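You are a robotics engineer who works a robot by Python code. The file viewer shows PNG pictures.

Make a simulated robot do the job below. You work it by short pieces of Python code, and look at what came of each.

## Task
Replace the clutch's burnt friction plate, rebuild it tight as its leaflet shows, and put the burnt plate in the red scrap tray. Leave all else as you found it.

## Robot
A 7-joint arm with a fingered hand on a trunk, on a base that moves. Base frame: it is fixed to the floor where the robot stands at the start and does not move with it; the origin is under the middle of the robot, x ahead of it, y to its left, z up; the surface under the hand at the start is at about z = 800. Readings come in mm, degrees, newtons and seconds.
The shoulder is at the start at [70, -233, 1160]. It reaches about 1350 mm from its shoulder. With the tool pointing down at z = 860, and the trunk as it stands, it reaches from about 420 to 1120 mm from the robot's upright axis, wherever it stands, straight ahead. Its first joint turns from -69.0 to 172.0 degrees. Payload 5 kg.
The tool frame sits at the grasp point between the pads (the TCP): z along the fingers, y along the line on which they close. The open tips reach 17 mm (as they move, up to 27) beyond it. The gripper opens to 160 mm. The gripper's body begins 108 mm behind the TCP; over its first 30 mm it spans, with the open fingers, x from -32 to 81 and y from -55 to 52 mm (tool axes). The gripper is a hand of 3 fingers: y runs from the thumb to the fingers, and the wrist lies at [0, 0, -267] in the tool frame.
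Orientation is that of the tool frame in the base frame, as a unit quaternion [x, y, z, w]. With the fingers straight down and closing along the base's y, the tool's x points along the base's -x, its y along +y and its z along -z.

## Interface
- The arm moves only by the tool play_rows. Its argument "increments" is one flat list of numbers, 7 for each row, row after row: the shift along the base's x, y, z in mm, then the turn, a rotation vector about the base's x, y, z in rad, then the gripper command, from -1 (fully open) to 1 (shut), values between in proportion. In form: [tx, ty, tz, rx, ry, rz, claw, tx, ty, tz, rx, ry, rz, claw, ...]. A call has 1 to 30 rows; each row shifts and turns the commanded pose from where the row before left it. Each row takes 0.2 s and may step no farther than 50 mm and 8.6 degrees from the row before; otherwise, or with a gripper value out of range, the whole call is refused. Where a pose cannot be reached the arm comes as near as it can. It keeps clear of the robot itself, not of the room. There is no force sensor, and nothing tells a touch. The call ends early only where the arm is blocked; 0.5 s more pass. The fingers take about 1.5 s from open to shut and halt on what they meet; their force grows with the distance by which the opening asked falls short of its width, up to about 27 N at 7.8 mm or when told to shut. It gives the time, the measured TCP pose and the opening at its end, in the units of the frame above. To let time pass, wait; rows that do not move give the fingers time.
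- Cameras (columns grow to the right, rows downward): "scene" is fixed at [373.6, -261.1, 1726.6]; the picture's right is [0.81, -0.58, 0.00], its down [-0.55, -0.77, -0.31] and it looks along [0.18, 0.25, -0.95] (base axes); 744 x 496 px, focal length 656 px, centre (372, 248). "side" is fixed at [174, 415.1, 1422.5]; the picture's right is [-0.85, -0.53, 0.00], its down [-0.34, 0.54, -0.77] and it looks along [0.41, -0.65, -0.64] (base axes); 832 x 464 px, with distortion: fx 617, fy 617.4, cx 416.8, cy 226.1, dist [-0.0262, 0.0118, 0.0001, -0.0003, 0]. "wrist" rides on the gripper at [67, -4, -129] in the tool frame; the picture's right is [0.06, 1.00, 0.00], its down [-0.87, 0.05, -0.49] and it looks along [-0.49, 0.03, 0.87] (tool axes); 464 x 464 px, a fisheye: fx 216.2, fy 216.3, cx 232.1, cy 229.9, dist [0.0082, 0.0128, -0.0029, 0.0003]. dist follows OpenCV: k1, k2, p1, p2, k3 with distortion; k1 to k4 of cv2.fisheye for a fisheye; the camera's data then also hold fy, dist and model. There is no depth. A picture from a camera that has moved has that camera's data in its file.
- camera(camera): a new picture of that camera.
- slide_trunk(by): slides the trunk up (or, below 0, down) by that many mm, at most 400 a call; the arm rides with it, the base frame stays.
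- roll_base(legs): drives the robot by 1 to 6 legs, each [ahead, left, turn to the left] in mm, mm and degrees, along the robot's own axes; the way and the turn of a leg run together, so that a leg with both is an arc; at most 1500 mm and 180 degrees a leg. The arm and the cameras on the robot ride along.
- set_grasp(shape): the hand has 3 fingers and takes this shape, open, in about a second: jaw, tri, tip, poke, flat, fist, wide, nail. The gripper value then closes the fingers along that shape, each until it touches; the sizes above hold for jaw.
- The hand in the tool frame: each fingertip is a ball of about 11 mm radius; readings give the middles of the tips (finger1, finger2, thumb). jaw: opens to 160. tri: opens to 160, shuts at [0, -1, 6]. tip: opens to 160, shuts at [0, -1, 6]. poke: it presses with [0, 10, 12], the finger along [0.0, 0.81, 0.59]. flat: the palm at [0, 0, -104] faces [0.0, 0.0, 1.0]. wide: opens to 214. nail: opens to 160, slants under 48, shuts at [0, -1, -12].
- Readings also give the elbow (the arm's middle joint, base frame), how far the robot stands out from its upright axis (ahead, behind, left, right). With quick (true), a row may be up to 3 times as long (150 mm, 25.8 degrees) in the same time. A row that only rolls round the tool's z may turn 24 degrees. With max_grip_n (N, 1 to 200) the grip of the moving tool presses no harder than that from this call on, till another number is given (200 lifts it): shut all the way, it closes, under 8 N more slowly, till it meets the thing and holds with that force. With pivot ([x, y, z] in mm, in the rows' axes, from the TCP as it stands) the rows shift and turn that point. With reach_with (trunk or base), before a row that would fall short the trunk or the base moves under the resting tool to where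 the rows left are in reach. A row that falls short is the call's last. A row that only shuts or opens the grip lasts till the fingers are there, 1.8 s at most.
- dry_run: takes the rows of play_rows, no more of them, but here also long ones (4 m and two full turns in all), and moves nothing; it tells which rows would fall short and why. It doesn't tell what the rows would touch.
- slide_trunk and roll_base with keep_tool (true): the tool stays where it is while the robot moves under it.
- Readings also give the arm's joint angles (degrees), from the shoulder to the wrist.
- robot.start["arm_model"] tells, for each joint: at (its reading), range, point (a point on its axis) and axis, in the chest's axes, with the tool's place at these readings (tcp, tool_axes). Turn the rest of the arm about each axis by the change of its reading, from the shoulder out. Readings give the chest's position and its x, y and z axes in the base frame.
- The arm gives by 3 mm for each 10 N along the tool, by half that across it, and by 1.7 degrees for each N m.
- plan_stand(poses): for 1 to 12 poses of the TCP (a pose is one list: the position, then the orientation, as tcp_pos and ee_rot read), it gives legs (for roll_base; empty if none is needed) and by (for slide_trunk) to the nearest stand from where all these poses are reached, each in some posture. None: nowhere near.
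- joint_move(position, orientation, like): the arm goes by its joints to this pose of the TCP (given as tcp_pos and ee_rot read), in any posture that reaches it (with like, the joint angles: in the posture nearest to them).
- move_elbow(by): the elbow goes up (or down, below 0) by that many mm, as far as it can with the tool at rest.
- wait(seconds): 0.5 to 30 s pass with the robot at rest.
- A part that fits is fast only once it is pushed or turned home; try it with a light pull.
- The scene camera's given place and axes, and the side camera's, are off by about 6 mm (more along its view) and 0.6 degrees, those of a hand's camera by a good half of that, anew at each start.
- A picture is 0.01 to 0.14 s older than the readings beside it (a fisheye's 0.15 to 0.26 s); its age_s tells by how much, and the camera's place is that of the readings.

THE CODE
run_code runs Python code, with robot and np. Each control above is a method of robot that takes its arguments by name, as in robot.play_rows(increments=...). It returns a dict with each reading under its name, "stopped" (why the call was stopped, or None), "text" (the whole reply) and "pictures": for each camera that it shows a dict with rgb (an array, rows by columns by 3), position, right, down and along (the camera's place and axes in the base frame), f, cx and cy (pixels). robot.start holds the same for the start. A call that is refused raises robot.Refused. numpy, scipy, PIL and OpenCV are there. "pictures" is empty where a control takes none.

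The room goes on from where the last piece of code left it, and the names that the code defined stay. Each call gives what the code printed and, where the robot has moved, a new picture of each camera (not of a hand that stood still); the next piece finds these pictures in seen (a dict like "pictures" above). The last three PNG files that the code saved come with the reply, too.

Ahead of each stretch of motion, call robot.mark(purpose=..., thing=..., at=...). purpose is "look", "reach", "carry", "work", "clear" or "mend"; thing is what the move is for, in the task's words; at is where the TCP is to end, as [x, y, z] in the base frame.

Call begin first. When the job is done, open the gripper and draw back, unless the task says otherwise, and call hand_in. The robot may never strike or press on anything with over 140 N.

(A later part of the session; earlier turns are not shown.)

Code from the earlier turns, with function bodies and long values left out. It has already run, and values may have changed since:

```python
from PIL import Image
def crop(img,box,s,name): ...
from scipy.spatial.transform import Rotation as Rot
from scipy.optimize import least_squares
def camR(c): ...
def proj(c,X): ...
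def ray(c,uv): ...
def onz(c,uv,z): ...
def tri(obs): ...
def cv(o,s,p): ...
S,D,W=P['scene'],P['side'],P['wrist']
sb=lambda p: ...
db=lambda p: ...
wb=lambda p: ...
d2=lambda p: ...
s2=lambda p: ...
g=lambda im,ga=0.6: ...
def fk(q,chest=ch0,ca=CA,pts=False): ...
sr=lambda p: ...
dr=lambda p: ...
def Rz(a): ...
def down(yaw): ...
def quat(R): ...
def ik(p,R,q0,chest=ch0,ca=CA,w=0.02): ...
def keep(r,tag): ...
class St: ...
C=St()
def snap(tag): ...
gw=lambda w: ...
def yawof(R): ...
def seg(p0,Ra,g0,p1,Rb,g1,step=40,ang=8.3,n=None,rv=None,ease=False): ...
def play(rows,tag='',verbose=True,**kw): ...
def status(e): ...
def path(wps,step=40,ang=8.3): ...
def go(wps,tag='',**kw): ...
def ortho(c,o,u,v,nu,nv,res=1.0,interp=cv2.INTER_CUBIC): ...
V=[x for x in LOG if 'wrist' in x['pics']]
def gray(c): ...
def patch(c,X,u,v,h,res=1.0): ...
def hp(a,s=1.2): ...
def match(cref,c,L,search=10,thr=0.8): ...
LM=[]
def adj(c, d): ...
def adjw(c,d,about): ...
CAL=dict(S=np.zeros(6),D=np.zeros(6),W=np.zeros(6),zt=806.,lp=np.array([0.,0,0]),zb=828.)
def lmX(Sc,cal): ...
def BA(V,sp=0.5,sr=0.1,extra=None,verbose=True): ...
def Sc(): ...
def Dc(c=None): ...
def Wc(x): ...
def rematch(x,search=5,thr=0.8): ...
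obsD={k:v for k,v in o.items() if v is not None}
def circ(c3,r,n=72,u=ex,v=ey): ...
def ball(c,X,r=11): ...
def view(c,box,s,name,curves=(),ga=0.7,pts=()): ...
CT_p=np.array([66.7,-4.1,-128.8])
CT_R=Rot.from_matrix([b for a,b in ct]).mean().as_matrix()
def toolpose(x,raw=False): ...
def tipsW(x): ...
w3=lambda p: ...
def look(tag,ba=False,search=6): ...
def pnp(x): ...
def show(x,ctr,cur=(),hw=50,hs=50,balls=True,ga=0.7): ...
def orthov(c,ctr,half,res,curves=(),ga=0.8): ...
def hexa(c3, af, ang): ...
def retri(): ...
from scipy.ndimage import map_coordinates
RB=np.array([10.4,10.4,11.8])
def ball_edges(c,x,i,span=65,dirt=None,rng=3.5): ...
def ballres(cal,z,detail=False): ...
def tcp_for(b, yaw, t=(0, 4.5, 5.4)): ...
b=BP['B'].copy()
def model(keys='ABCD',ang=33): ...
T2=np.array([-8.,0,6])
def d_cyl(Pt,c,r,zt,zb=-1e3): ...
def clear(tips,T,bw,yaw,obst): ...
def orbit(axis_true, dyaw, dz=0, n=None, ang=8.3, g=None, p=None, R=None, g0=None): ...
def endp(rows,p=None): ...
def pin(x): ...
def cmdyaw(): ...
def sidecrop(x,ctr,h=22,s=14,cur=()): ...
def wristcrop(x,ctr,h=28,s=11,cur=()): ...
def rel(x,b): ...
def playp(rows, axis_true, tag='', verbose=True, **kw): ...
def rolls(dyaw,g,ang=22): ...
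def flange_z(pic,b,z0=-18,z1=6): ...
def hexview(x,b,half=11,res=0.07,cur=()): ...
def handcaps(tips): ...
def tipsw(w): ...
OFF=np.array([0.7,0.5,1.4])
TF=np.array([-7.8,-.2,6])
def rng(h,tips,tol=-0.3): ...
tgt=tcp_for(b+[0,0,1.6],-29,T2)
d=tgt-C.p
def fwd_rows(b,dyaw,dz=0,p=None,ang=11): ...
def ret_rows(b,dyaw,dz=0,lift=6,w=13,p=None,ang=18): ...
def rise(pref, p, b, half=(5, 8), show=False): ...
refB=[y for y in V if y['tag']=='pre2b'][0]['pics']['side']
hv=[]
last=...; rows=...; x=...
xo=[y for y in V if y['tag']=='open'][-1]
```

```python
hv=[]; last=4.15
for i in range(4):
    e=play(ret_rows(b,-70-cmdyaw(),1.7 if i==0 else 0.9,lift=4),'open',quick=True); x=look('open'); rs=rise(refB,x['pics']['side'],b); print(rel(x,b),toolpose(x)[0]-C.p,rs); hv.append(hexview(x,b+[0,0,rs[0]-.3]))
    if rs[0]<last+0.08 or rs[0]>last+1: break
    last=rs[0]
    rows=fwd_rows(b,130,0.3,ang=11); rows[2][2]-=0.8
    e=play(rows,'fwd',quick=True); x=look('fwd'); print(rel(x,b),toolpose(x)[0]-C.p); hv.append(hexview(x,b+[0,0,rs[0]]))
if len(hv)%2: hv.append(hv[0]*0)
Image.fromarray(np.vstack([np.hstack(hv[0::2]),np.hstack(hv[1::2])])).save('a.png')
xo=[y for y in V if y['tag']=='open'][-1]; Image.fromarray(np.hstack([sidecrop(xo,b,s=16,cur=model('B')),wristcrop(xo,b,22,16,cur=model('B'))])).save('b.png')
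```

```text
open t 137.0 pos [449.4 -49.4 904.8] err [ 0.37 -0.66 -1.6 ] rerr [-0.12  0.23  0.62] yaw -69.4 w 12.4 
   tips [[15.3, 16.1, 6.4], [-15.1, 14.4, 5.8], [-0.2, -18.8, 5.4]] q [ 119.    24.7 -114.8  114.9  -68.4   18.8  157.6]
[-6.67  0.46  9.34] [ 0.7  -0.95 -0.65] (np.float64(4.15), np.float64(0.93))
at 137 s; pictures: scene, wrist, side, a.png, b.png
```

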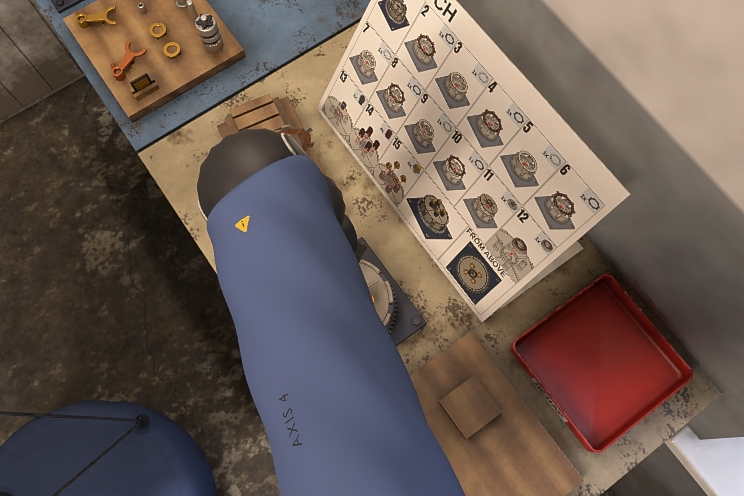

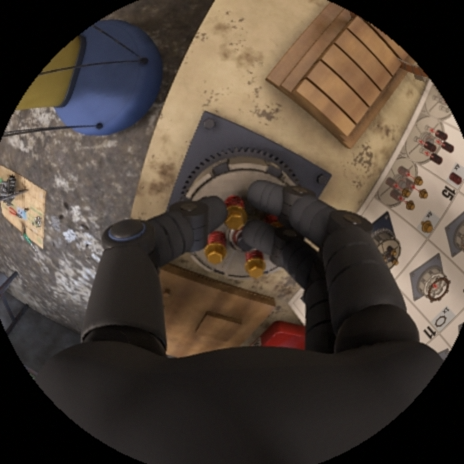

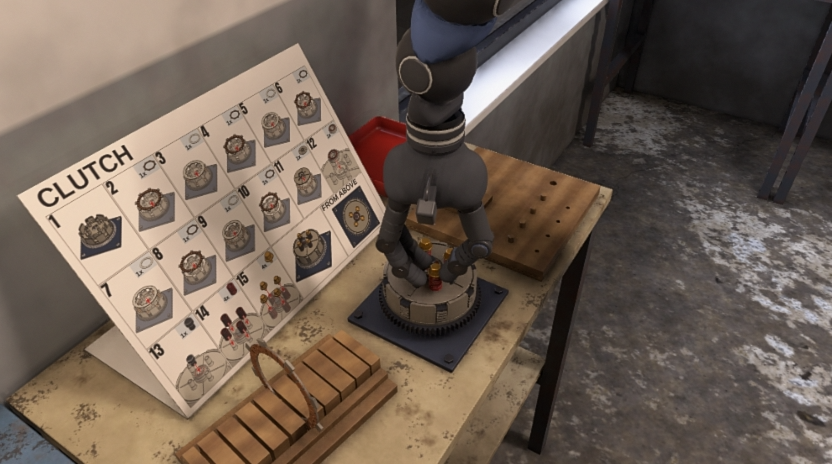

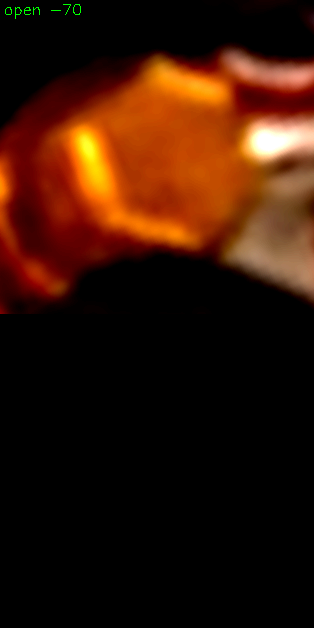

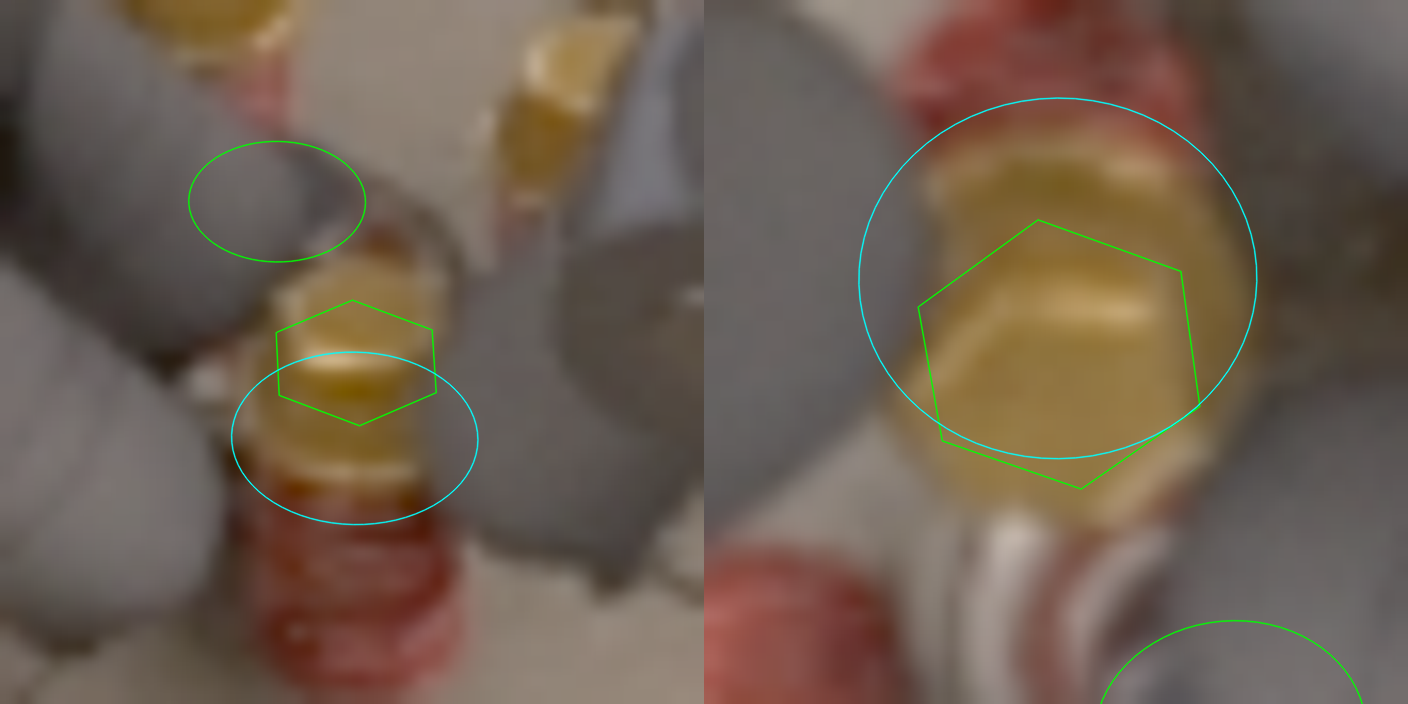

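```python
OFF=np.array([0.7,-0.3,-0.3])
bt=b+[0,0,4.0]
tgt=tcp_for(bt+[0,0,-0.5],cmdyaw(),T2); d=tgt-C.p; print(d)
rows=[list(d)+[0,0,0,C.g]]; p=endp(rows); rows+=fwd_rows(b,45,0,p=p,ang=8.3)
robot.mark(purpose='work',thing='clutch bolt',at=list(map(float,endp(rows)+OFF+[0,0,6])))
rows+=[[0,0,2,0,0,0,1]]*3
e=play(rows,'lift'); x=look('lift'); print(rel(x,b),toolpose(x)[0]-C.p)
cu=[hexa(bt+[0,0,6],12,33),(circ(bt+[0,0,-2],9.5),(0,255,255))]
show(x,bt,cu,40,35,balls=False,ga=0.55)
```

```text
[ 0.   0.8 -0.2]
lift t 140.1 pos [445.1 -52.2 910.7] err [ 0.58 -0.12 -1.5 ] rerr [ 0.11 -0.02  0.29] yaw -24.7 w 6.3 
   tips [[14.5, 5.3, 4.5], [-16.1, 12.4, 6.2], [-0.5, -14.7, 2.7]] q [ 121.8   24.4 -117.7  116.1  -65.4   19.8  113.8]
[-7.14  0.45 13.64] [ 1.28 -1.14 -2.15]
at 140 s; pictures: scene, wrist, side, a.png, b.png
```

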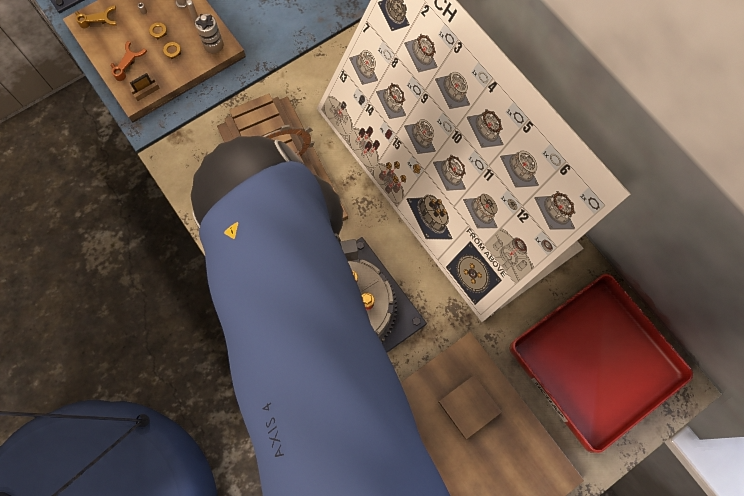

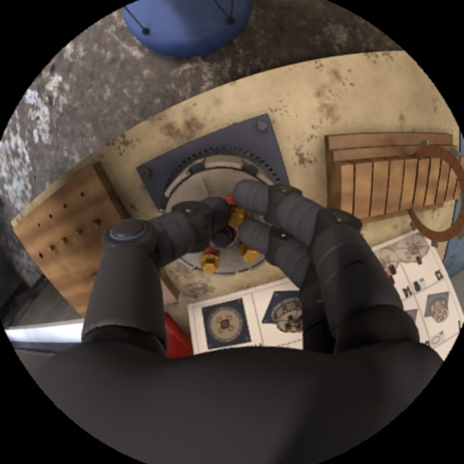

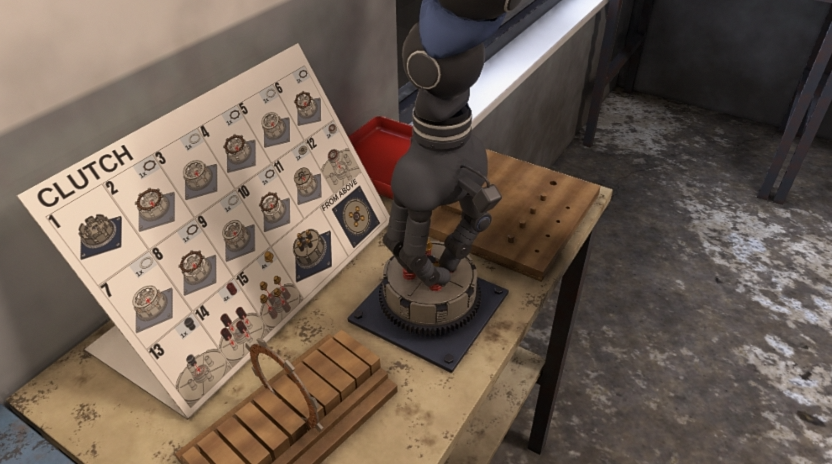

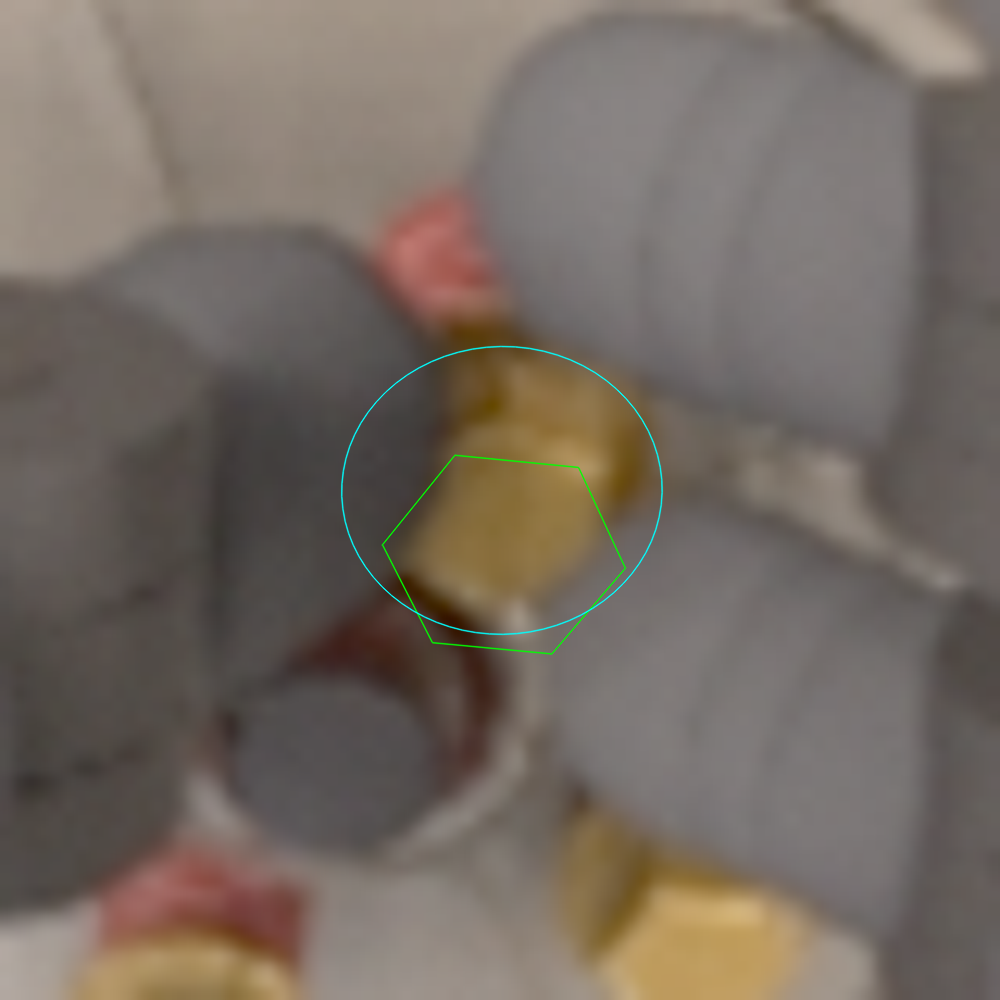

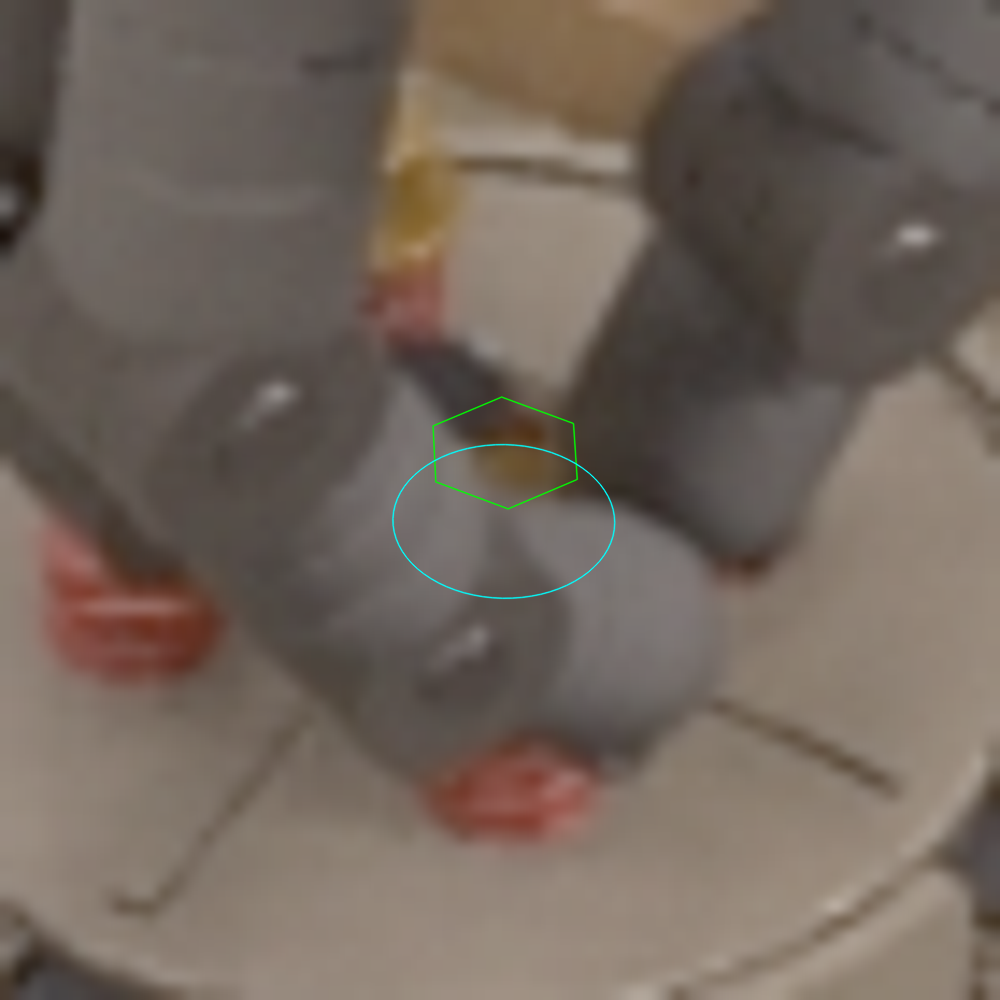

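```python
OFF=np.array([1.0,-0.7,-0.8])
tgt=tcp_for(bt+[0,0,-8.3],-32,TF)
robot.mark(purpose='reach',thing='clutch bolt',at=list(map(float,tgt+OFF)))
d=tgt-C.p; dy_=np.radians(-32-cmdyaw())
rows=[[0,0,0,0,0,0,gw(23)]]+[list(d/3)+[0,0,dy_/3,gw(23)]]*3
e=play(rows,'open',max_grip_n=12)
x=look('open'); print(rel(x,b),toolpose(x)[0]-C.p,rise(refB,x['pics']['side'],b)); i1=np.vstack([sidecrop(x,b,s=11,cur=model('B')),wristcrop(x,b,22,cur=model('B'))])
robot.mark(purpose='work',thing='clutch bolt',at=list(map(float,tgt+OFF+[0,0,6])))
e=play([[0,0,0,0,0,0,1],[0,0,0,0,0,0,1]],'shut')
x=look('shut'); print(rel(x,b),toolpose(x)[0]-C.p); i2=np.vstack([sidecrop(x,b,s=11,cur=model('B')),wristcrop(x,b,22,cur=model('B'))])
e=play([[0,0,2,0,0,0,1]]*3,'pull')
x=look('pull'); print(rel(x,b),toolpose(x)[0]-C.p); i3=np.vstack([sidecrop(x,b,s=11,cur=model('B')),wristcrop(x,b,22,cur=model('B'))])
Image.fromarray(np.hstack([i1,i2,i3])).save('a.png')
```

```text
open t 142.2 pos [444.6 -52.1 896.7] err [-0.36 -1.35 -2.2 ] rerr [-0.11  0.03  0.68] yaw -31.3 w 23.6 
   tips [[15.6, 21.0, 5.5], [-15.3, 22.5, 6.5], [0.2, -22.8, 5.0]] q [ 120.8   24.1 -118.   115.9  -65.1   18.8  120.5]
[-6.42  1.13  0.06] [ 1.43 -2.66 -2.43] (np.float64(4.6), np.float64(0.95))
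shut t 143.5 pos [444.8 -52.5 896.4] err [-0.16 -1.75 -2.5 ] rerr [-0.08  0.14  0.79] yaw -31.2 w 10.5 
   tips [[14.9, 8.1, 7.0], [-15.1, 17.3, 6.5], [-0.1, -20.0, 4.8]] q [ 120.8   24.2 -118.1  115.9  -65.1   18.8  120.4]
[-6.8   0.71  0.68] [ 1.33 -2.08 -1.8 ]
pull t 144.6 pos [444.  -51.1 904.2] err [-0.96 -0.35 -0.7 ] rerr [-0.08  0.14  0.79] yaw -31.2 w 7.8 
   tips [[14.6, 3.8, 3.6], [-15.4, 14.0, 5.7], [0.0, -16.1, 4.0]] q [ 121.2   24.2 -117.7  115.8  -65.5   19.4  120.3]
[-7.25 -0.06  7.85] [ 1.36 -1.19 -0.64]
at 145 s; pictures: scene, wrist, side, a.png
```

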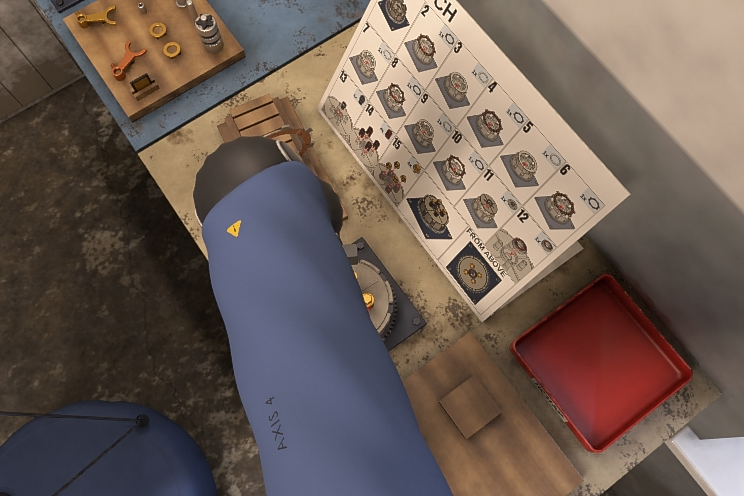

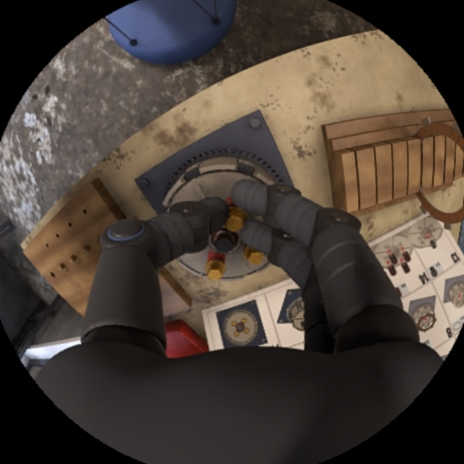

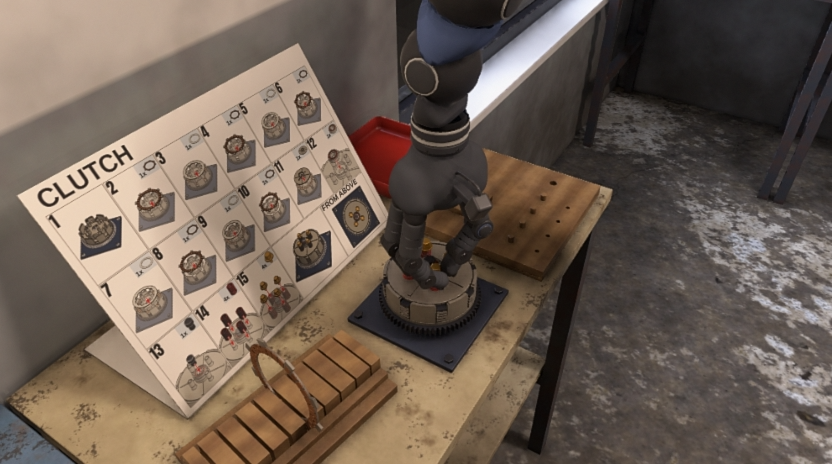

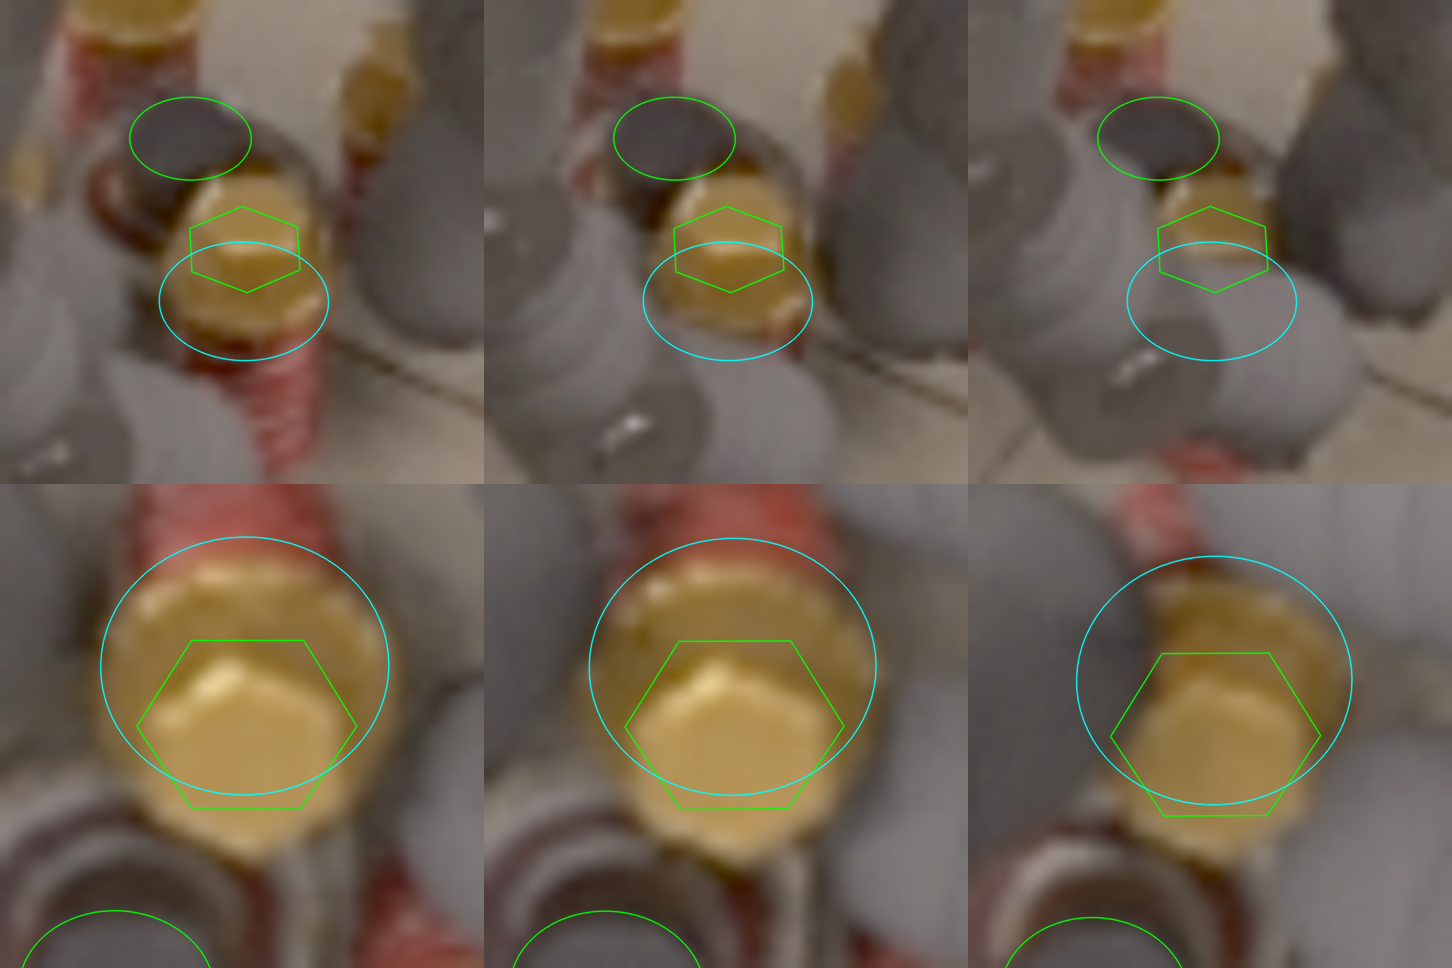

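```python
OFF=np.array([1.35,-1.8,-1.5])
tgt=tcp_for(bt+[0,0,-9.0],cmdyaw(),TF)
robot.mark(purpose='mend',thing='clutch bolt',at=list(map(float,tgt+OFF)))
d=tgt-C.p
rows=[[0,0,0,0,0,0,gw(22)]]+[list(d/2)+[0,0,0,gw(22)]]*2+[[0,0,0,0,0,0,gw(22)],[0,0,0,0,0,0,1],[0,0,0,0,0,0,1]]
e=play(rows,'shut',max_grip_n=20)
for i in range(3):
    if min(e['tips'][:2,1])<3: break
    C.r=robot.wait(seconds=0.5); e=keep(C.r,'wait'); status(e)
x=look('shut'); print(rel(x,b),toolpose(x)[0]-C.p); i2=np.vstack([sidecrop(x,b,s=11,cur=model('B')),wristcrop(x,b,22,cur=model('B'))])
robot.mark(purpose='work',thing='clutch bolt',at=list(map(float,tgt+OFF+[0,0,5])))
e=play([[0,0,1.67,0,0,0,1]]*3,'pull')
x=look('pull'); print(rel(x,b),toolpose(x)[0]-C.p); i3=np.vstack([sidecrop(x,b,s=11,cur=model('B')),wristcrop(x,b,22,cur=model('B'))])
Image.fromarray(np.hstack([i2,i3])).save('a.png')
```

```text
shut t 147.6 pos [444.  -50.7 896.9] err [-0.61 -1.05 -2.  ] rerr [-0.19  0.17  0.79] yaw -31.2 w 7.4 
   tips [[14.9, -0.1, 2.8], [-14.8, 14.9, 7.0], [-0.5, -17.6, 4.1]] q [ 120.6   24.1 -117.8  116.   -65.3   18.8  120.6]
[-8.54 -0.49  1.32] [ 0.82 -1.25 -1.16]
pull t 148.7 pos [444.4 -51.2 903.2] err [-0.21 -1.55 -0.71] rerr [-0.08  0.14  0.79] yaw -31.2 w 6.8 
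   tips [[15.4, -2.8, 0.4], [-14.8, 14.9, 7.0], [0.0, -15.1, 3.6]] q [ 121.    24.2 -117.5  116.   -65.6   19.2  120.6]
[-9.09  0.52  3.72] [-0.15 -1.82 -3.75]
at 149 s; pictures: scene, wrist, side, a.png
```

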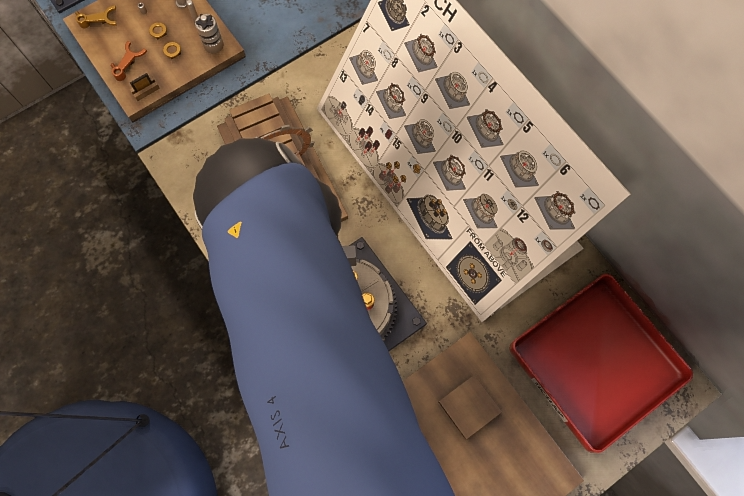

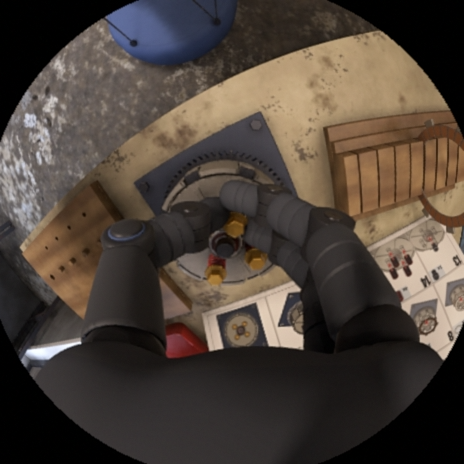

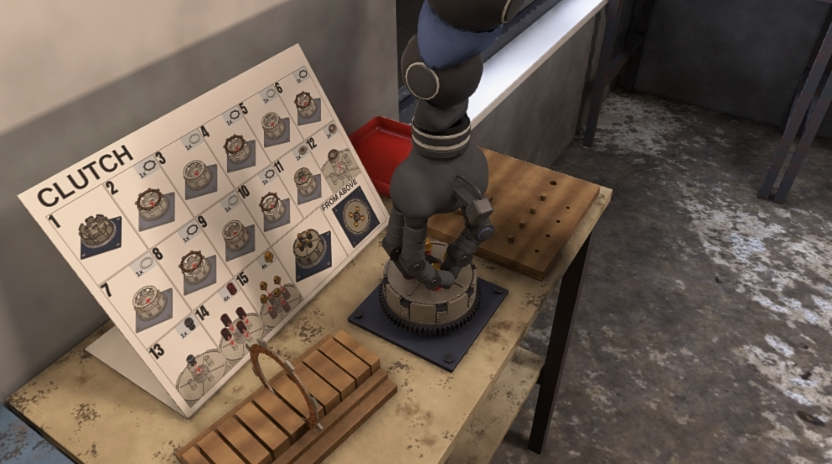

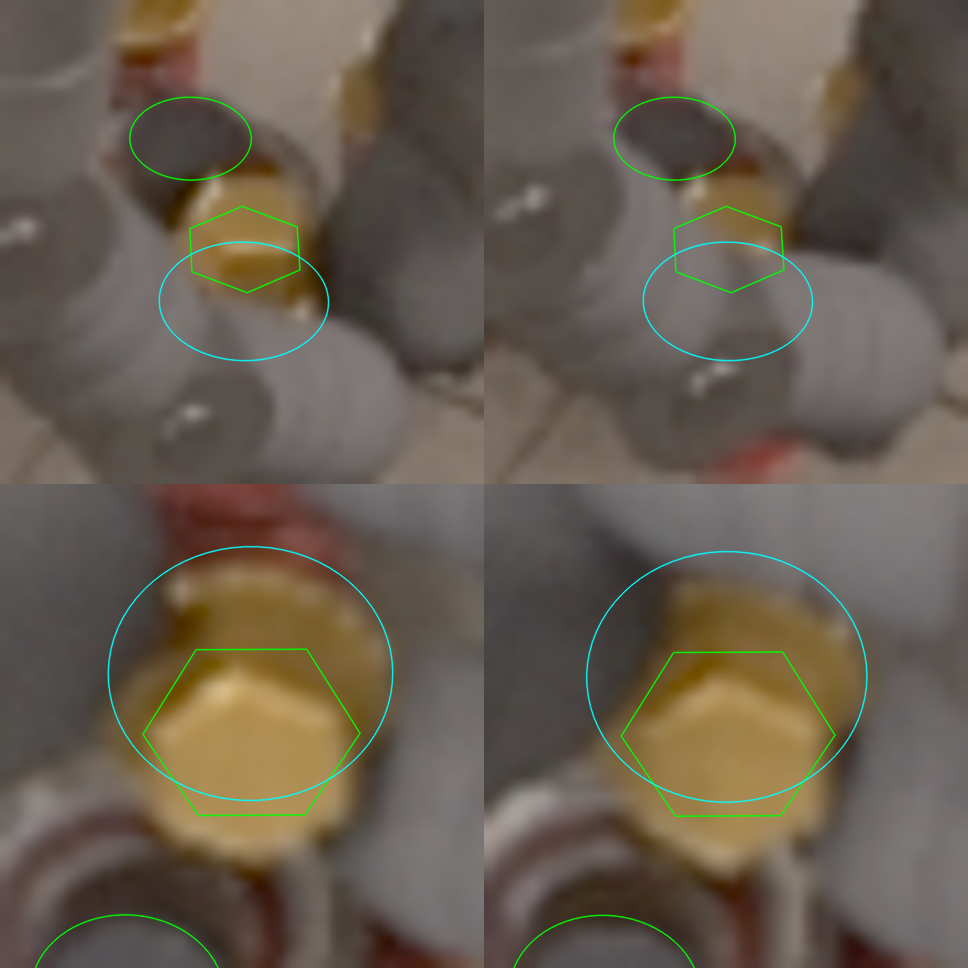

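```python
x0=V[-1]; print(x0['d'],toolpose(x0,True)[0],len(x0['obs']))
x=look('pull2'); print(rel(x,b),toolpose(x)[0]-C.p,x['d'],toolpose(x,True)[0])
Image.fromarray(np.hstack([sidecrop(x,b,s=16,cur=model('B')),wristcrop(x,b,30,11.74,cur=model('B'))[:704]])).save('a.png')
import matplotlib; matplotlib.use('Agg'); import matplotlib.pyplot as plt
W_=[y for y in V if 'cp' in y]
A_=np.array([toolpose(y)[0]-y['cp'] for y in W_]); B_=np.array([toolpose(y,True)[0]-y['cp'] for y in W_]); C_=np.array([y['pos']-y['cp'] for y in W_])
fig,ax=plt.subplots(4,1,figsize=(15,11))
for i in range(3): ax[i].plot(A_[:,i],'o-'); ax[i].plot(B_[:,i],'x'); ax[i].plot(C_[:,i],'.'); ax[i].grid()
ax[3].plot([np.degrees(Rot.from_matrix(toolpose(y)[1]@y['cR'].T).as_rotvec()) for y in W_]); ax[3].set_xticks(range(len(W_))); ax[3].set_xticklabels([y['tag'] for y in W_],rotation=90); plt.tight_layout(); plt.savefig('b.png')
```

```text
[ 0.39 -1.51 -3.44 -0.04  0.08 -0.08] [444.07 -49.96 903.6 ] 47
[-9.09  0.5   3.74] [-0.15 -1.8  -3.74] [ 0.39 -1.5  -3.42 -0.04  0.07 -0.08] [444.07 -49.96 903.6 ]
Traceback (most recent call last):
  File "code48", line 5, in <module>
    import matplotlib; matplotlib.use('Agg'); import matplotlib.pyplot as plt
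    ^^^^^^^^^^^^^^^^^
ModuleNotFoundError: No module named 'matplotlib'
at 149 s; pictures: a.png
```

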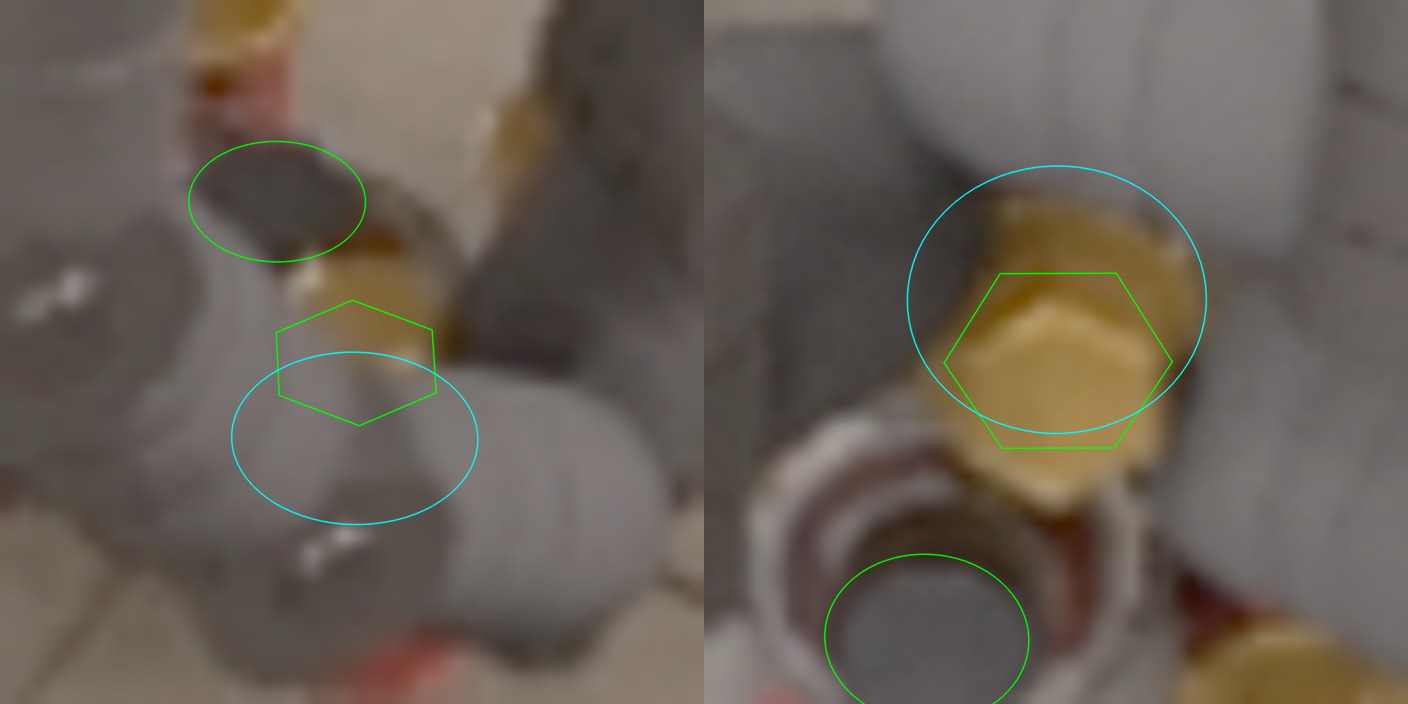

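```python
def BA2(V,sp=1.2,sr=0.15,verbose=True):
    n=len(V)
    def un(z): return dict(S=z[:6],D=z[6:12],W=z[12:18],zt=z[18],lp=z[19:22],zb=z[22])
    rob=lambda res:np.sign(res)*np.sqrt(4*np.log1p(res**2/4))
    def viewres(x,d,cal,X):
        k=list(x['obs']); out=[d/[sp,sp,sp,sr,sr,sr]]
        c=adjw(adj(x['pics']['wrist'],cal['W']),d,x['pos'])
        if k: out.append(rob(((proj(c,X[k])-np.array([x['obs'][i] for i in k]))/0.3).ravel()))
        if 'be' in x:
            craw=adjw(x['pics']['wrist'],d,x['pos']); R=camR(craw)@CT_R.T; p=craw['position']-R@CT_p; T=p+x['tips']@R.T
            for nm,cc in (('wrist',c),('side',adj(D,cal['D']))):
                for i,E in enumerate(x['be'][nm]):
                    if len(E): out.append(rob((np.linalg.norm(np.cross(ray(cc,E),T[i]-cc['position']),axis=1)-RB[i])/1.2))
        return np.concatenate(out)
    def gres(z):
        cal=un(z); X=lmX(adj(S,cal['S']),cal); k=list(obsD)
        return cal,X,np.r_[rob(((proj(adj(D,cal['D']),X[k])-np.array([obsD[i] for i in k]))/0.3).ravel()),z[:6]/[4,4,7,.4,.4,.4],z[6:12]/[4,4,7,.4,.4,.4],z[12:18]/[2.5,2.5,4,.3,.3,.3]]
    z=np.r_[CAL['S'],CAL['D'],CAL['W'],CAL['zt'],CAL['lp'],CAL['zb']]
    for it in range(6):
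        hs=np.full(23,1e-3); hs[20:22]=1e-5
        G=[gres(z)]+[gres(z+hs[i]*np.eye(23)[i]) for i in range(23)]
        Jg=np.array([(G[i+1][2]-G[0][2])/hs[i] for i in range(23)]).T; H=Jg.T@Jg; gv=Jg.T@G[0][2]; st=[]; cost=(G[0][2]**2).sum(); cnt=0
        for x in V:
            d=x['d']; r0=viewres(x,d,*G[0][:2]); cost+=(r0**2).sum(); cnt+=len(r0)
            Ja=np.array([(viewres(x,d,*G[i+1][:2])-r0)/hs[i] for i in range(23)]).T
            Jb=np.array([(viewres(x,d+1e-3*np.eye(6)[i],*G[0][:2])-r0)/1e-3 for i in range(6)]).T
            Bi=np.linalg.inv(Jb.T@Jb); E=Ja.T@Jb; H+=Ja.T@Ja-E@Bi@E.T; gv+=Ja.T@r0-E@Bi@(Jb.T@r0); st.append((Bi,E,Jb.T@r0))
        dz=-np.linalg.solve(H,gv); z=z+dz
        for x,(Bi,E,gb) in zip(V,st): x['d']=x['d']-Bi@(gb+E.T@dz); x['sd']=np.sqrt(np.diag(Bi))
    CAL.update(un(z)); X=lmX(adj(S,CAL['S']),CAL)
    for L,Y in zip(LM,X): L['X']=Y
    if verbose: print(CAL,'rms',np.sqrt(cost/cnt),'sdW',np.sqrt(np.diag(np.linalg.inv(H)))[12:19],'\nd std',np.std([x['d'] for x in V],0),'mean',np.mean([x['d'] for x in V],0),'sd',np.mean([x['sd'] for x in V],0))
def pnp(x):
    k=list(x['obs']); X=np.array([LM[i]['X'] for i in k]); U=np.array([x['obs'][i] for i in k]); c0=adj(x['pics']['wrist'],CAL['W'])
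    if len(k)<3: print('few landmarks',len(k)); x['d']=np.zeros(6); return
    def f(d):
        res=((proj(adjw(c0,d,x['pos']),X)-U)/0.3).ravel(); res=np.sign(res)*np.sqrt(4*np.log1p(res**2/4))
        return np.r_[res,d/[1.2,1.2,1.2,.15,.15,.15]]
    x['d']=least_squares(f,np.zeros(6)).x
for y in V: rematch(y,6); pnp(y)
BA2(V); retri()
for y in V:
    if 'cp' in y: print(y['tag'].ljust(7),'%4.0f'%yawof(y['R']),toolpose(y)[0]-y['cp'],np.degrees(Rot.from_matrix(toolpose(y)[1]@y['cR'].T).as_rotvec()),y['d'][:3],len(y['obs']))
```

```text
{'S': array([-9.14,  2.12,  5.19,  0.39,  0.88,  0.62]), 'D': array([-12.25,   1.8 ,  -1.14,  -0.16,   0.44,   0.99]), 'W': array([-1.96,  3.98, -1.65,  0.01, -0.13,  0.76]), 'zt': np.float64(799.6678313444152), 'lp': array([-11.15,  -0.01,  -0.01]), 'zb': np.float64(819.3811031860403)} rms 0.8357828826376363 sdW [0.19 0.17 0.4  0.02 0.06 0.1  0.48] 
d std [0.7  0.89 1.01 0.09 0.08 0.51] mean [ 0.02 -0.03  0.01  0.   -0.04 -0.01] sd [0.18 0.15 0.2  0.06 0.07 0.03]
{'A': array([489.53, -56.16, 896.39]), 'B': array([451.83, -55.54, 896.  ]), 'C': array([488.81, -93.92, 896.22]), 'D': array([451.21, -93.65, 896.09]), 'P': array([470.37, -75.46, 888.22])}
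appr2c   -80 [-0.33  2.13  1.39] [0.12 0.04 0.4 ] [-0.53 -0.47  0.45] 46
pre1b    -57 [-0.02  1.62  2.58] [ 0.16 -0.12  0.32] [-0.82 -0.35  0.2 ] 39
pre2b    -82 [-0.73  1.83  2.07] [0.25 0.12 0.23] [-0.52 -0.39  0.73] 44
pre3     -82 [-0.8   1.42  3.35] [ 0.17 -0.08  0.18] [ 0.11 -1.2   0.22] 36
pre4     -45 [-0.27  1.94  1.51] [-0.    0.23  0.33] [0.46 0.38 0.38] 43
shut2    -45 [-0.66  1.51  1.38] [0.   0.18 0.28] [ 0.17 -0.03  0.14] 41
turn1     10 [0.27 1.5  2.01] [ 0.12 -0.13 -1.41] [ 1.25  0.16 -0.22] 50
turn1b    37 [0.08 0.78 2.51] [ 0.27 -0.17 -0.41] [-0.26  0.08  0.69] 36
open     -66 [-0.48  2.75  3.44] [ 0.01 -0.12  0.22] [ 0.78 -0.22 -0.28] 38
fwd       40 [-0.38  0.82  1.97] [ 0.07  0.1  -0.92] [-0.29  0.2   0.49] 36
open     -66 [-0.91  1.55  3.71] [0.22 0.11 0.08] [ 0.87 -0.91 -0.95] 39
fwd       40 [0.66 0.63 3.3 ] [-0.01 -0.26 -0.19] [0.15 0.01 0.22] 34
open     -61 [-0.15  1.96  2.63] [ 0.08 -0.1   0.27] [0.   0.73 0.67] 41
fwd       43 [-0.45  1.81  2.79] [-0.15 -0.12 -0.41] [-0.23  0.21  0.62] 33
open     -61 [-0.21  2.07  2.94] [0.11 0.03 0.51] [ 0.99 -0.28  0.84] 41
fwd       42 [0.16 2.59 3.9 ] [ 0.44  0.04 -0.11] [0.23 2.12 1.62] 7
open     -61 [-0.2   1.34  2.07] [0.23 0.03 0.51] [-0.4   0.02 -0.69] 40
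fwd       43 [0.16 1.76 2.32] [ 0.16 -0.01  0.65] [-1.1  -0.07 -0.42] 34
pull      42 [ 0.5   0.97 -1.75] [-0.1  -0.31  0.78] [ 0.49 -0.13 -0.52] 36
open     -26 [0.22 0.01 1.23] [-0.    0.05  0.57] [1.36 0.16 1.09] 48
shut     -26 [ 0.08 -0.11  0.01] [0.06 0.09 0.46] [ 1.17  0.04 -0.13] 47
lift      14 [0.68 0.93 0.67] [-0.03  0.03  0.28] [ 0.25 -0.48  0.3 ] 55
open     -52 [0.43 0.72 1.16] [0.07 0.21 0.4 ] [-0.87  0.8   0.45] 39
shut     -52 [0.6  0.4  0.28] [0.06 0.17 0.59] [-0.64  0.79 -0.64] 43
t        -31 [-0.06  0.61  1.3 ] [-0.08 -0.12 -0.03] [-0.01 -0.18  0.88] 48
t        -10 [0.78 0.59 2.15] [-0.16  0.02  0.07] [-0.51  0.54  0.34] 43
t         11 [1.54 1.42 1.48] [ 0.14  0.01 -1.26] [ 0.67  0.72 -0.11] 22
t         33 [1.58 0.93 2.09] [ 0.07 -0.2  -0.03] [-0.6  -0.19  0.24] 43
open     -32 [0.48 0.65 1.  ] [0.01 0.12 0.5 ] [-0.08  0.63  0.57] 44
shut     -32 [0.76 0.7  0.6 ] [0.04 0.07 0.56] [1.39 0.79 0.2 ] 45
pull     -32 [-0.49 -0.82 -6.26] [-0.01  0.37  0.54] [ 0.54 -0.69 -0.98] 45
pull2    -32 [-0.47 -0.81 -6.25] [-0.01  0.37  0.53] [ 0.55 -0.68 -0.97] 45
open     -29 [0.73 1.54 0.06] [0.12 0.08 0.52] [-0.92  1.16 -0.15] 51
fwd       58 [ 1.46 -0.39  2.76] [-0.01  0.   -1.04] [ 0.09 -1.21  0.03] 36
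open     -68 [-0.12  1.05  1.19] [ 0.26 -0.    0.46] [-1.08  0.21  0.21] 39
mid       -4 [-0.44  1.1   1.19] [0.01 0.05 0.03] [-1.06  0.6  -0.06] 46
fwd       59 [ 0.37 -0.67  2.17] [ 0.2   0.03 -0.13] [-0.52 -0.12  0.35] 38
open     -68 [-0.77  1.    0.86] [0.15 0.14 0.43] [-0.86  0.6   0.06] 38
fwd       56 [ 0.47 -0.69  1.67] [-0.19 -0.07  0.18] [-1.13 -0.07 -0.31] 35
open     -68 [0.41 0.98 1.69] [0.23 0.   0.45] [-0.01 -0.32  1.8 ] 38
fwd       56 [0.11 0.09 2.4 ] [ 0.24 -0.16 -0.39] [ 0.46 -1.04 -0.9 ] 35
open     -67 [0.2  0.4  0.64] [ 0.05 -0.13  0.78] [-0.17 -0.33 -0.44] 39
fwd       57 [ 0.84 -0.7   1.56] [-0.2  -0.14  0.18] [-0.03  0.3  -0.34] 38
open     -69 [-0.59  0.96 -0.04] [0.33 0.13 0.77] [-0.63  1.07 -0.24] 40
fwd       58 [ 1.55 -0.01  0.9 ] [-0.05 -0.18 -0.7 ] [0.21 0.04 0.45] 36
open     -69 [0.21 0.94 0.13] [0.21 0.07 0.55] [-0.42 -1.09  1.24] 39
fwd       58 [0.7  2.78 0.8 ] [0.14 0.13 0.13] [0.56 2.95 0.99] 5
open     -70 [-0.29  0.13  1.07] [0.06 0.12 1.13] [-0.82  0.39  1.1 ] 40
fwd       58 [1.04 0.66 0.26] [ 0.28 -0.13 -0.42] [ 0.95 -0.4   0.34] 37
open     -69 [ 0.02 -1.69 -0.3 ] [0.14 0.08 0.79] [-0.26  0.09 -0.17] 39
fwd       59 [1.92 0.03 0.62] [ 0.48 -0.09 -0.48] [ 1.28 -0.07 -0.69] 35
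open     -69 [ 0.67 -1.   -0.83] [0.13 0.16 0.73] [ 0.8  -0.03  0.6 ] 39
lift     -25 [ 1.   -0.86 -2.52] [ 0.09 -0.04  0.54] [-0.81 -0.67 -0.82] 55
open     -31 [ 1.25 -2.54 -2.8 ] [-0.11  0.08  1.22] [-0.19 -1.66 -0.65] 44
shut     -31 [ 1.1  -1.84 -2.13] [-0.02  0.12  0.97] [-0.84 -0.05 -0.24] 45
pull     -31 [ 1.23 -0.96 -0.96] [-0.02  0.05  0.96] [ 0.96  0.15 -0.46] 49
shut     -31 [ 0.68 -0.96 -1.4 ] [-0.05  0.09  0.96] [0.94 1.15 1.42] 46
pull     -31 [-0.36 -1.65 -4.37] [-0.06  0.21  0.92] [ 0.19 -1.34 -4.05] 47
pull2    -31 [-0.35 -1.63 -4.36] [-0.06  0.21  0.91] [ 0.19 -1.32 -4.04] 45
at 149 s; pictures: none, as the robot has not moved
```

```python
import inspect
def prior(x):
    if x['tag'] in ('fwd','turn1','turn1b','t','mid','lift'): return np.array([1.5,1.5,1.3,.15,.15,3.])
    if x['tag'] in ('pull','pull2'): return np.array([1.5,1.5,4,.2,.2,.2])
    return np.array([1.0,1.0,1.2,.13,.13,.15])
def BA2(V,verbose=True):
    def un(z): return dict(S=z[:6],D=z[6:12],W=z[12:18],zt=z[18],lp=z[19:22],zb=z[22])
    rob=lambda res:np.sign(res)*np.sqrt(4*np.log1p(res**2/4))
    def viewres(x,d,cal,X):
        k=list(x['obs']); out=[d/prior(x)]
        c=adjw(adj(x['pics']['wrist'],cal['W']),d,x['pos'])
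        if k: out.append(rob(((proj(c,X[k])-np.array([x['obs'][i] for i in k]))/0.4).ravel()))
        if 'be' in x:
            craw=adjw(x['pics']['wrist'],d,x['pos']); R=camR(craw)@CT_R.T; p=craw['position']-R@CT_p; T=p+x['tips']@R.T
            for nm,cc in (('wrist',c),('side',adj(D,cal['D']))):
                for i,E in enumerate(x['be'][nm]):
                    if len(E): out.append(rob((np.linalg.norm(np.cross(ray(cc,E),T[i]-cc['position']),axis=1)-RB[i])/1.2))
        return np.concatenate(out)
    def gres(z):
        cal=un(z); X=lmX(adj(S,cal['S']),cal); k=list(obsD)
        return cal,X,np.r_[rob(((proj(adj(D,cal['D']),X[k])-np.array([obsD[i] for i in k]))/0.2).ravel()),z[:6]/[3,3,6,.3,.3,.3],z[6:12]/[3,3,6,.3,.3,.3],z[12:18]/[2.5,2.5,4,.3,.3,.3]]
    z=np.r_[CAL['S'],CAL['D'],CAL['W'],CAL['zt'],CAL['lp'],CAL['zb']]
    for it in range(8):
        hs=np.full(23,1e-3); hs[20:22]=1e-5
        G=[gres(z)]+[gres(z+hs[i]*np.eye(23)[i]) for i in range(23)]
        Jg=np.array([(G[i+1][2]-G[0][2])/hs[i] for i in range(23)]).T; H=Jg.T@Jg; gv=Jg.T@G[0][2]; st=[]; cost=(G[0][2]**2).sum(); cnt=0
        for x in V:
            d=x['d']; r0=viewres(x,d,*G[0][:2]); cost+=(r0**2).sum(); cnt+=len(r0)
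            Ja=np.array([(viewres(x,d,*G[i+1][:2])-r0)/hs[i] for i in range(23)]).T
            Jb=np.array([(viewres(x,d+1e-3*np.eye(6)[i],*G[0][:2])-r0)/1e-3 for i in range(6)]).T
            Bi=np.linalg.inv(Jb.T@Jb); E=Ja.T@Jb; H+=Ja.T@Ja-E@Bi@E.T; gv+=Ja.T@r0-E@Bi@(Jb.T@r0); st.append((Bi,E,Jb.T@r0))
        dz=-np.linalg.solve(H,gv); z=z+dz
        for x,(Bi,E,gb) in zip(V,st): x['d']=x['d']-Bi@(gb+E.T@dz); x['sd']=np.sqrt(np.diag(Bi))
    CAL.update(un(z)); X=lmX(adj(S,CAL['S']),CAL)
    for L,Y in zip(LM,X): L['X']=Y
    if verbose: print(CAL,'rms',np.sqrt(cost/cnt),'sdW',np.sqrt(np.diag(np.linalg.inv(H)))[12:19],'\nd std',np.std([x['d'] for x in V],0),'mean',np.mean([x['d'] for x in V],0))
def pnp(x):
    k=list(x['obs']); X=np.array([LM[i]['X'] for i in k]); U=np.array([x['obs'][i] for i in k]); c0=adj(x['pics']['wrist'],CAL['W'])
    if len(k)<3: print('few landmarks',len(k)); x['d']=np.zeros(6); return
    def f(d):
        res=((proj(adjw(c0,d,x['pos']),X)-U)/0.4).ravel(); res=np.sign(res)*np.sqrt(4*np.log1p(res**2/4))
        return np.r_[res,d/prior(x)]
    x['d']=least_squares(f,np.zeros(6)).x
def look(tag,search=10):
    x=snap(tag); x['cp']=C.p.copy(); x['cR']=C.R.copy(); V.append(x); rematch(x,search); pnp(x); rematch(x,4); pnp(x)
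    return x
for y in V:
    if len(y['obs'])<30: y['d']=np.zeros(6); rematch(y,12); pnp(y)
    rematch(y,5); pnp(y)
BA2(V); retri()
C.r=robot.wait(seconds=0.5); x=look('rest'); status(x); print(rel(x,b),toolpose(x)[0]-C.p,x['d'])
Image.fromarray(np.hstack([sidecrop(x,b,s=16,cur=model('B')),wristcrop(x,b,30,11.74,cur=model('B'))[:704]])).save('a.png')
```

```text
{'S': array([-6.41,  0.35,  5.65,  0.3 ,  0.68,  0.19]), 'D': array([-8.83,  1.64, -0.97, -0.18,  0.15,  0.66]), 'W': array([-2.73,  4.19, -1.68,  0.05,  0.21,  0.09]), 'zt': np.float64(799.6793763617325), 'lp': array([-9.21, -0.01, -0.01]), 'zb': np.float64(819.4483211168852)} rms 0.6074253629758952 sdW [0.18 0.16 0.38 0.02 0.05 0.08 0.47] 
d std [0.68 0.66 0.99 0.08 0.07 0.67] mean [ 0.02 -0.06 -0.17 -0.01 -0.03 -0.38]
{'A': array([489.65, -55.89, 896.38]), 'B': array([451.95, -55.57, 896.04]), 'C': array([489.23, -93.64, 896.23]), 'D': array([451.64, -93.68, 896.14]), 'P': array([470.64, -75.34, 888.25])}
rest t 149.2 pos [443.4 -48.2 903.4] err [-1.21  1.45 -0.51] rerr [ 0.08 -0.14  0.79] yaw -31.2 w 7.1 
   tips [[15.4, -2.8, 0.4], [-14.9, 12.8, 5.4], [0.0, -15.1, 3.6]] q [ 121.1   24.2 -117.4  116.   -65.5   19.1  120.6]
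[-9.48 -0.74  7.48] [ 0.14 -0.55 -0.04] [-1.2  -0.73 -0.59 -0.02  0.02 -0.07]
at 149 s; pictures: scene, wrist, side, a.png
```

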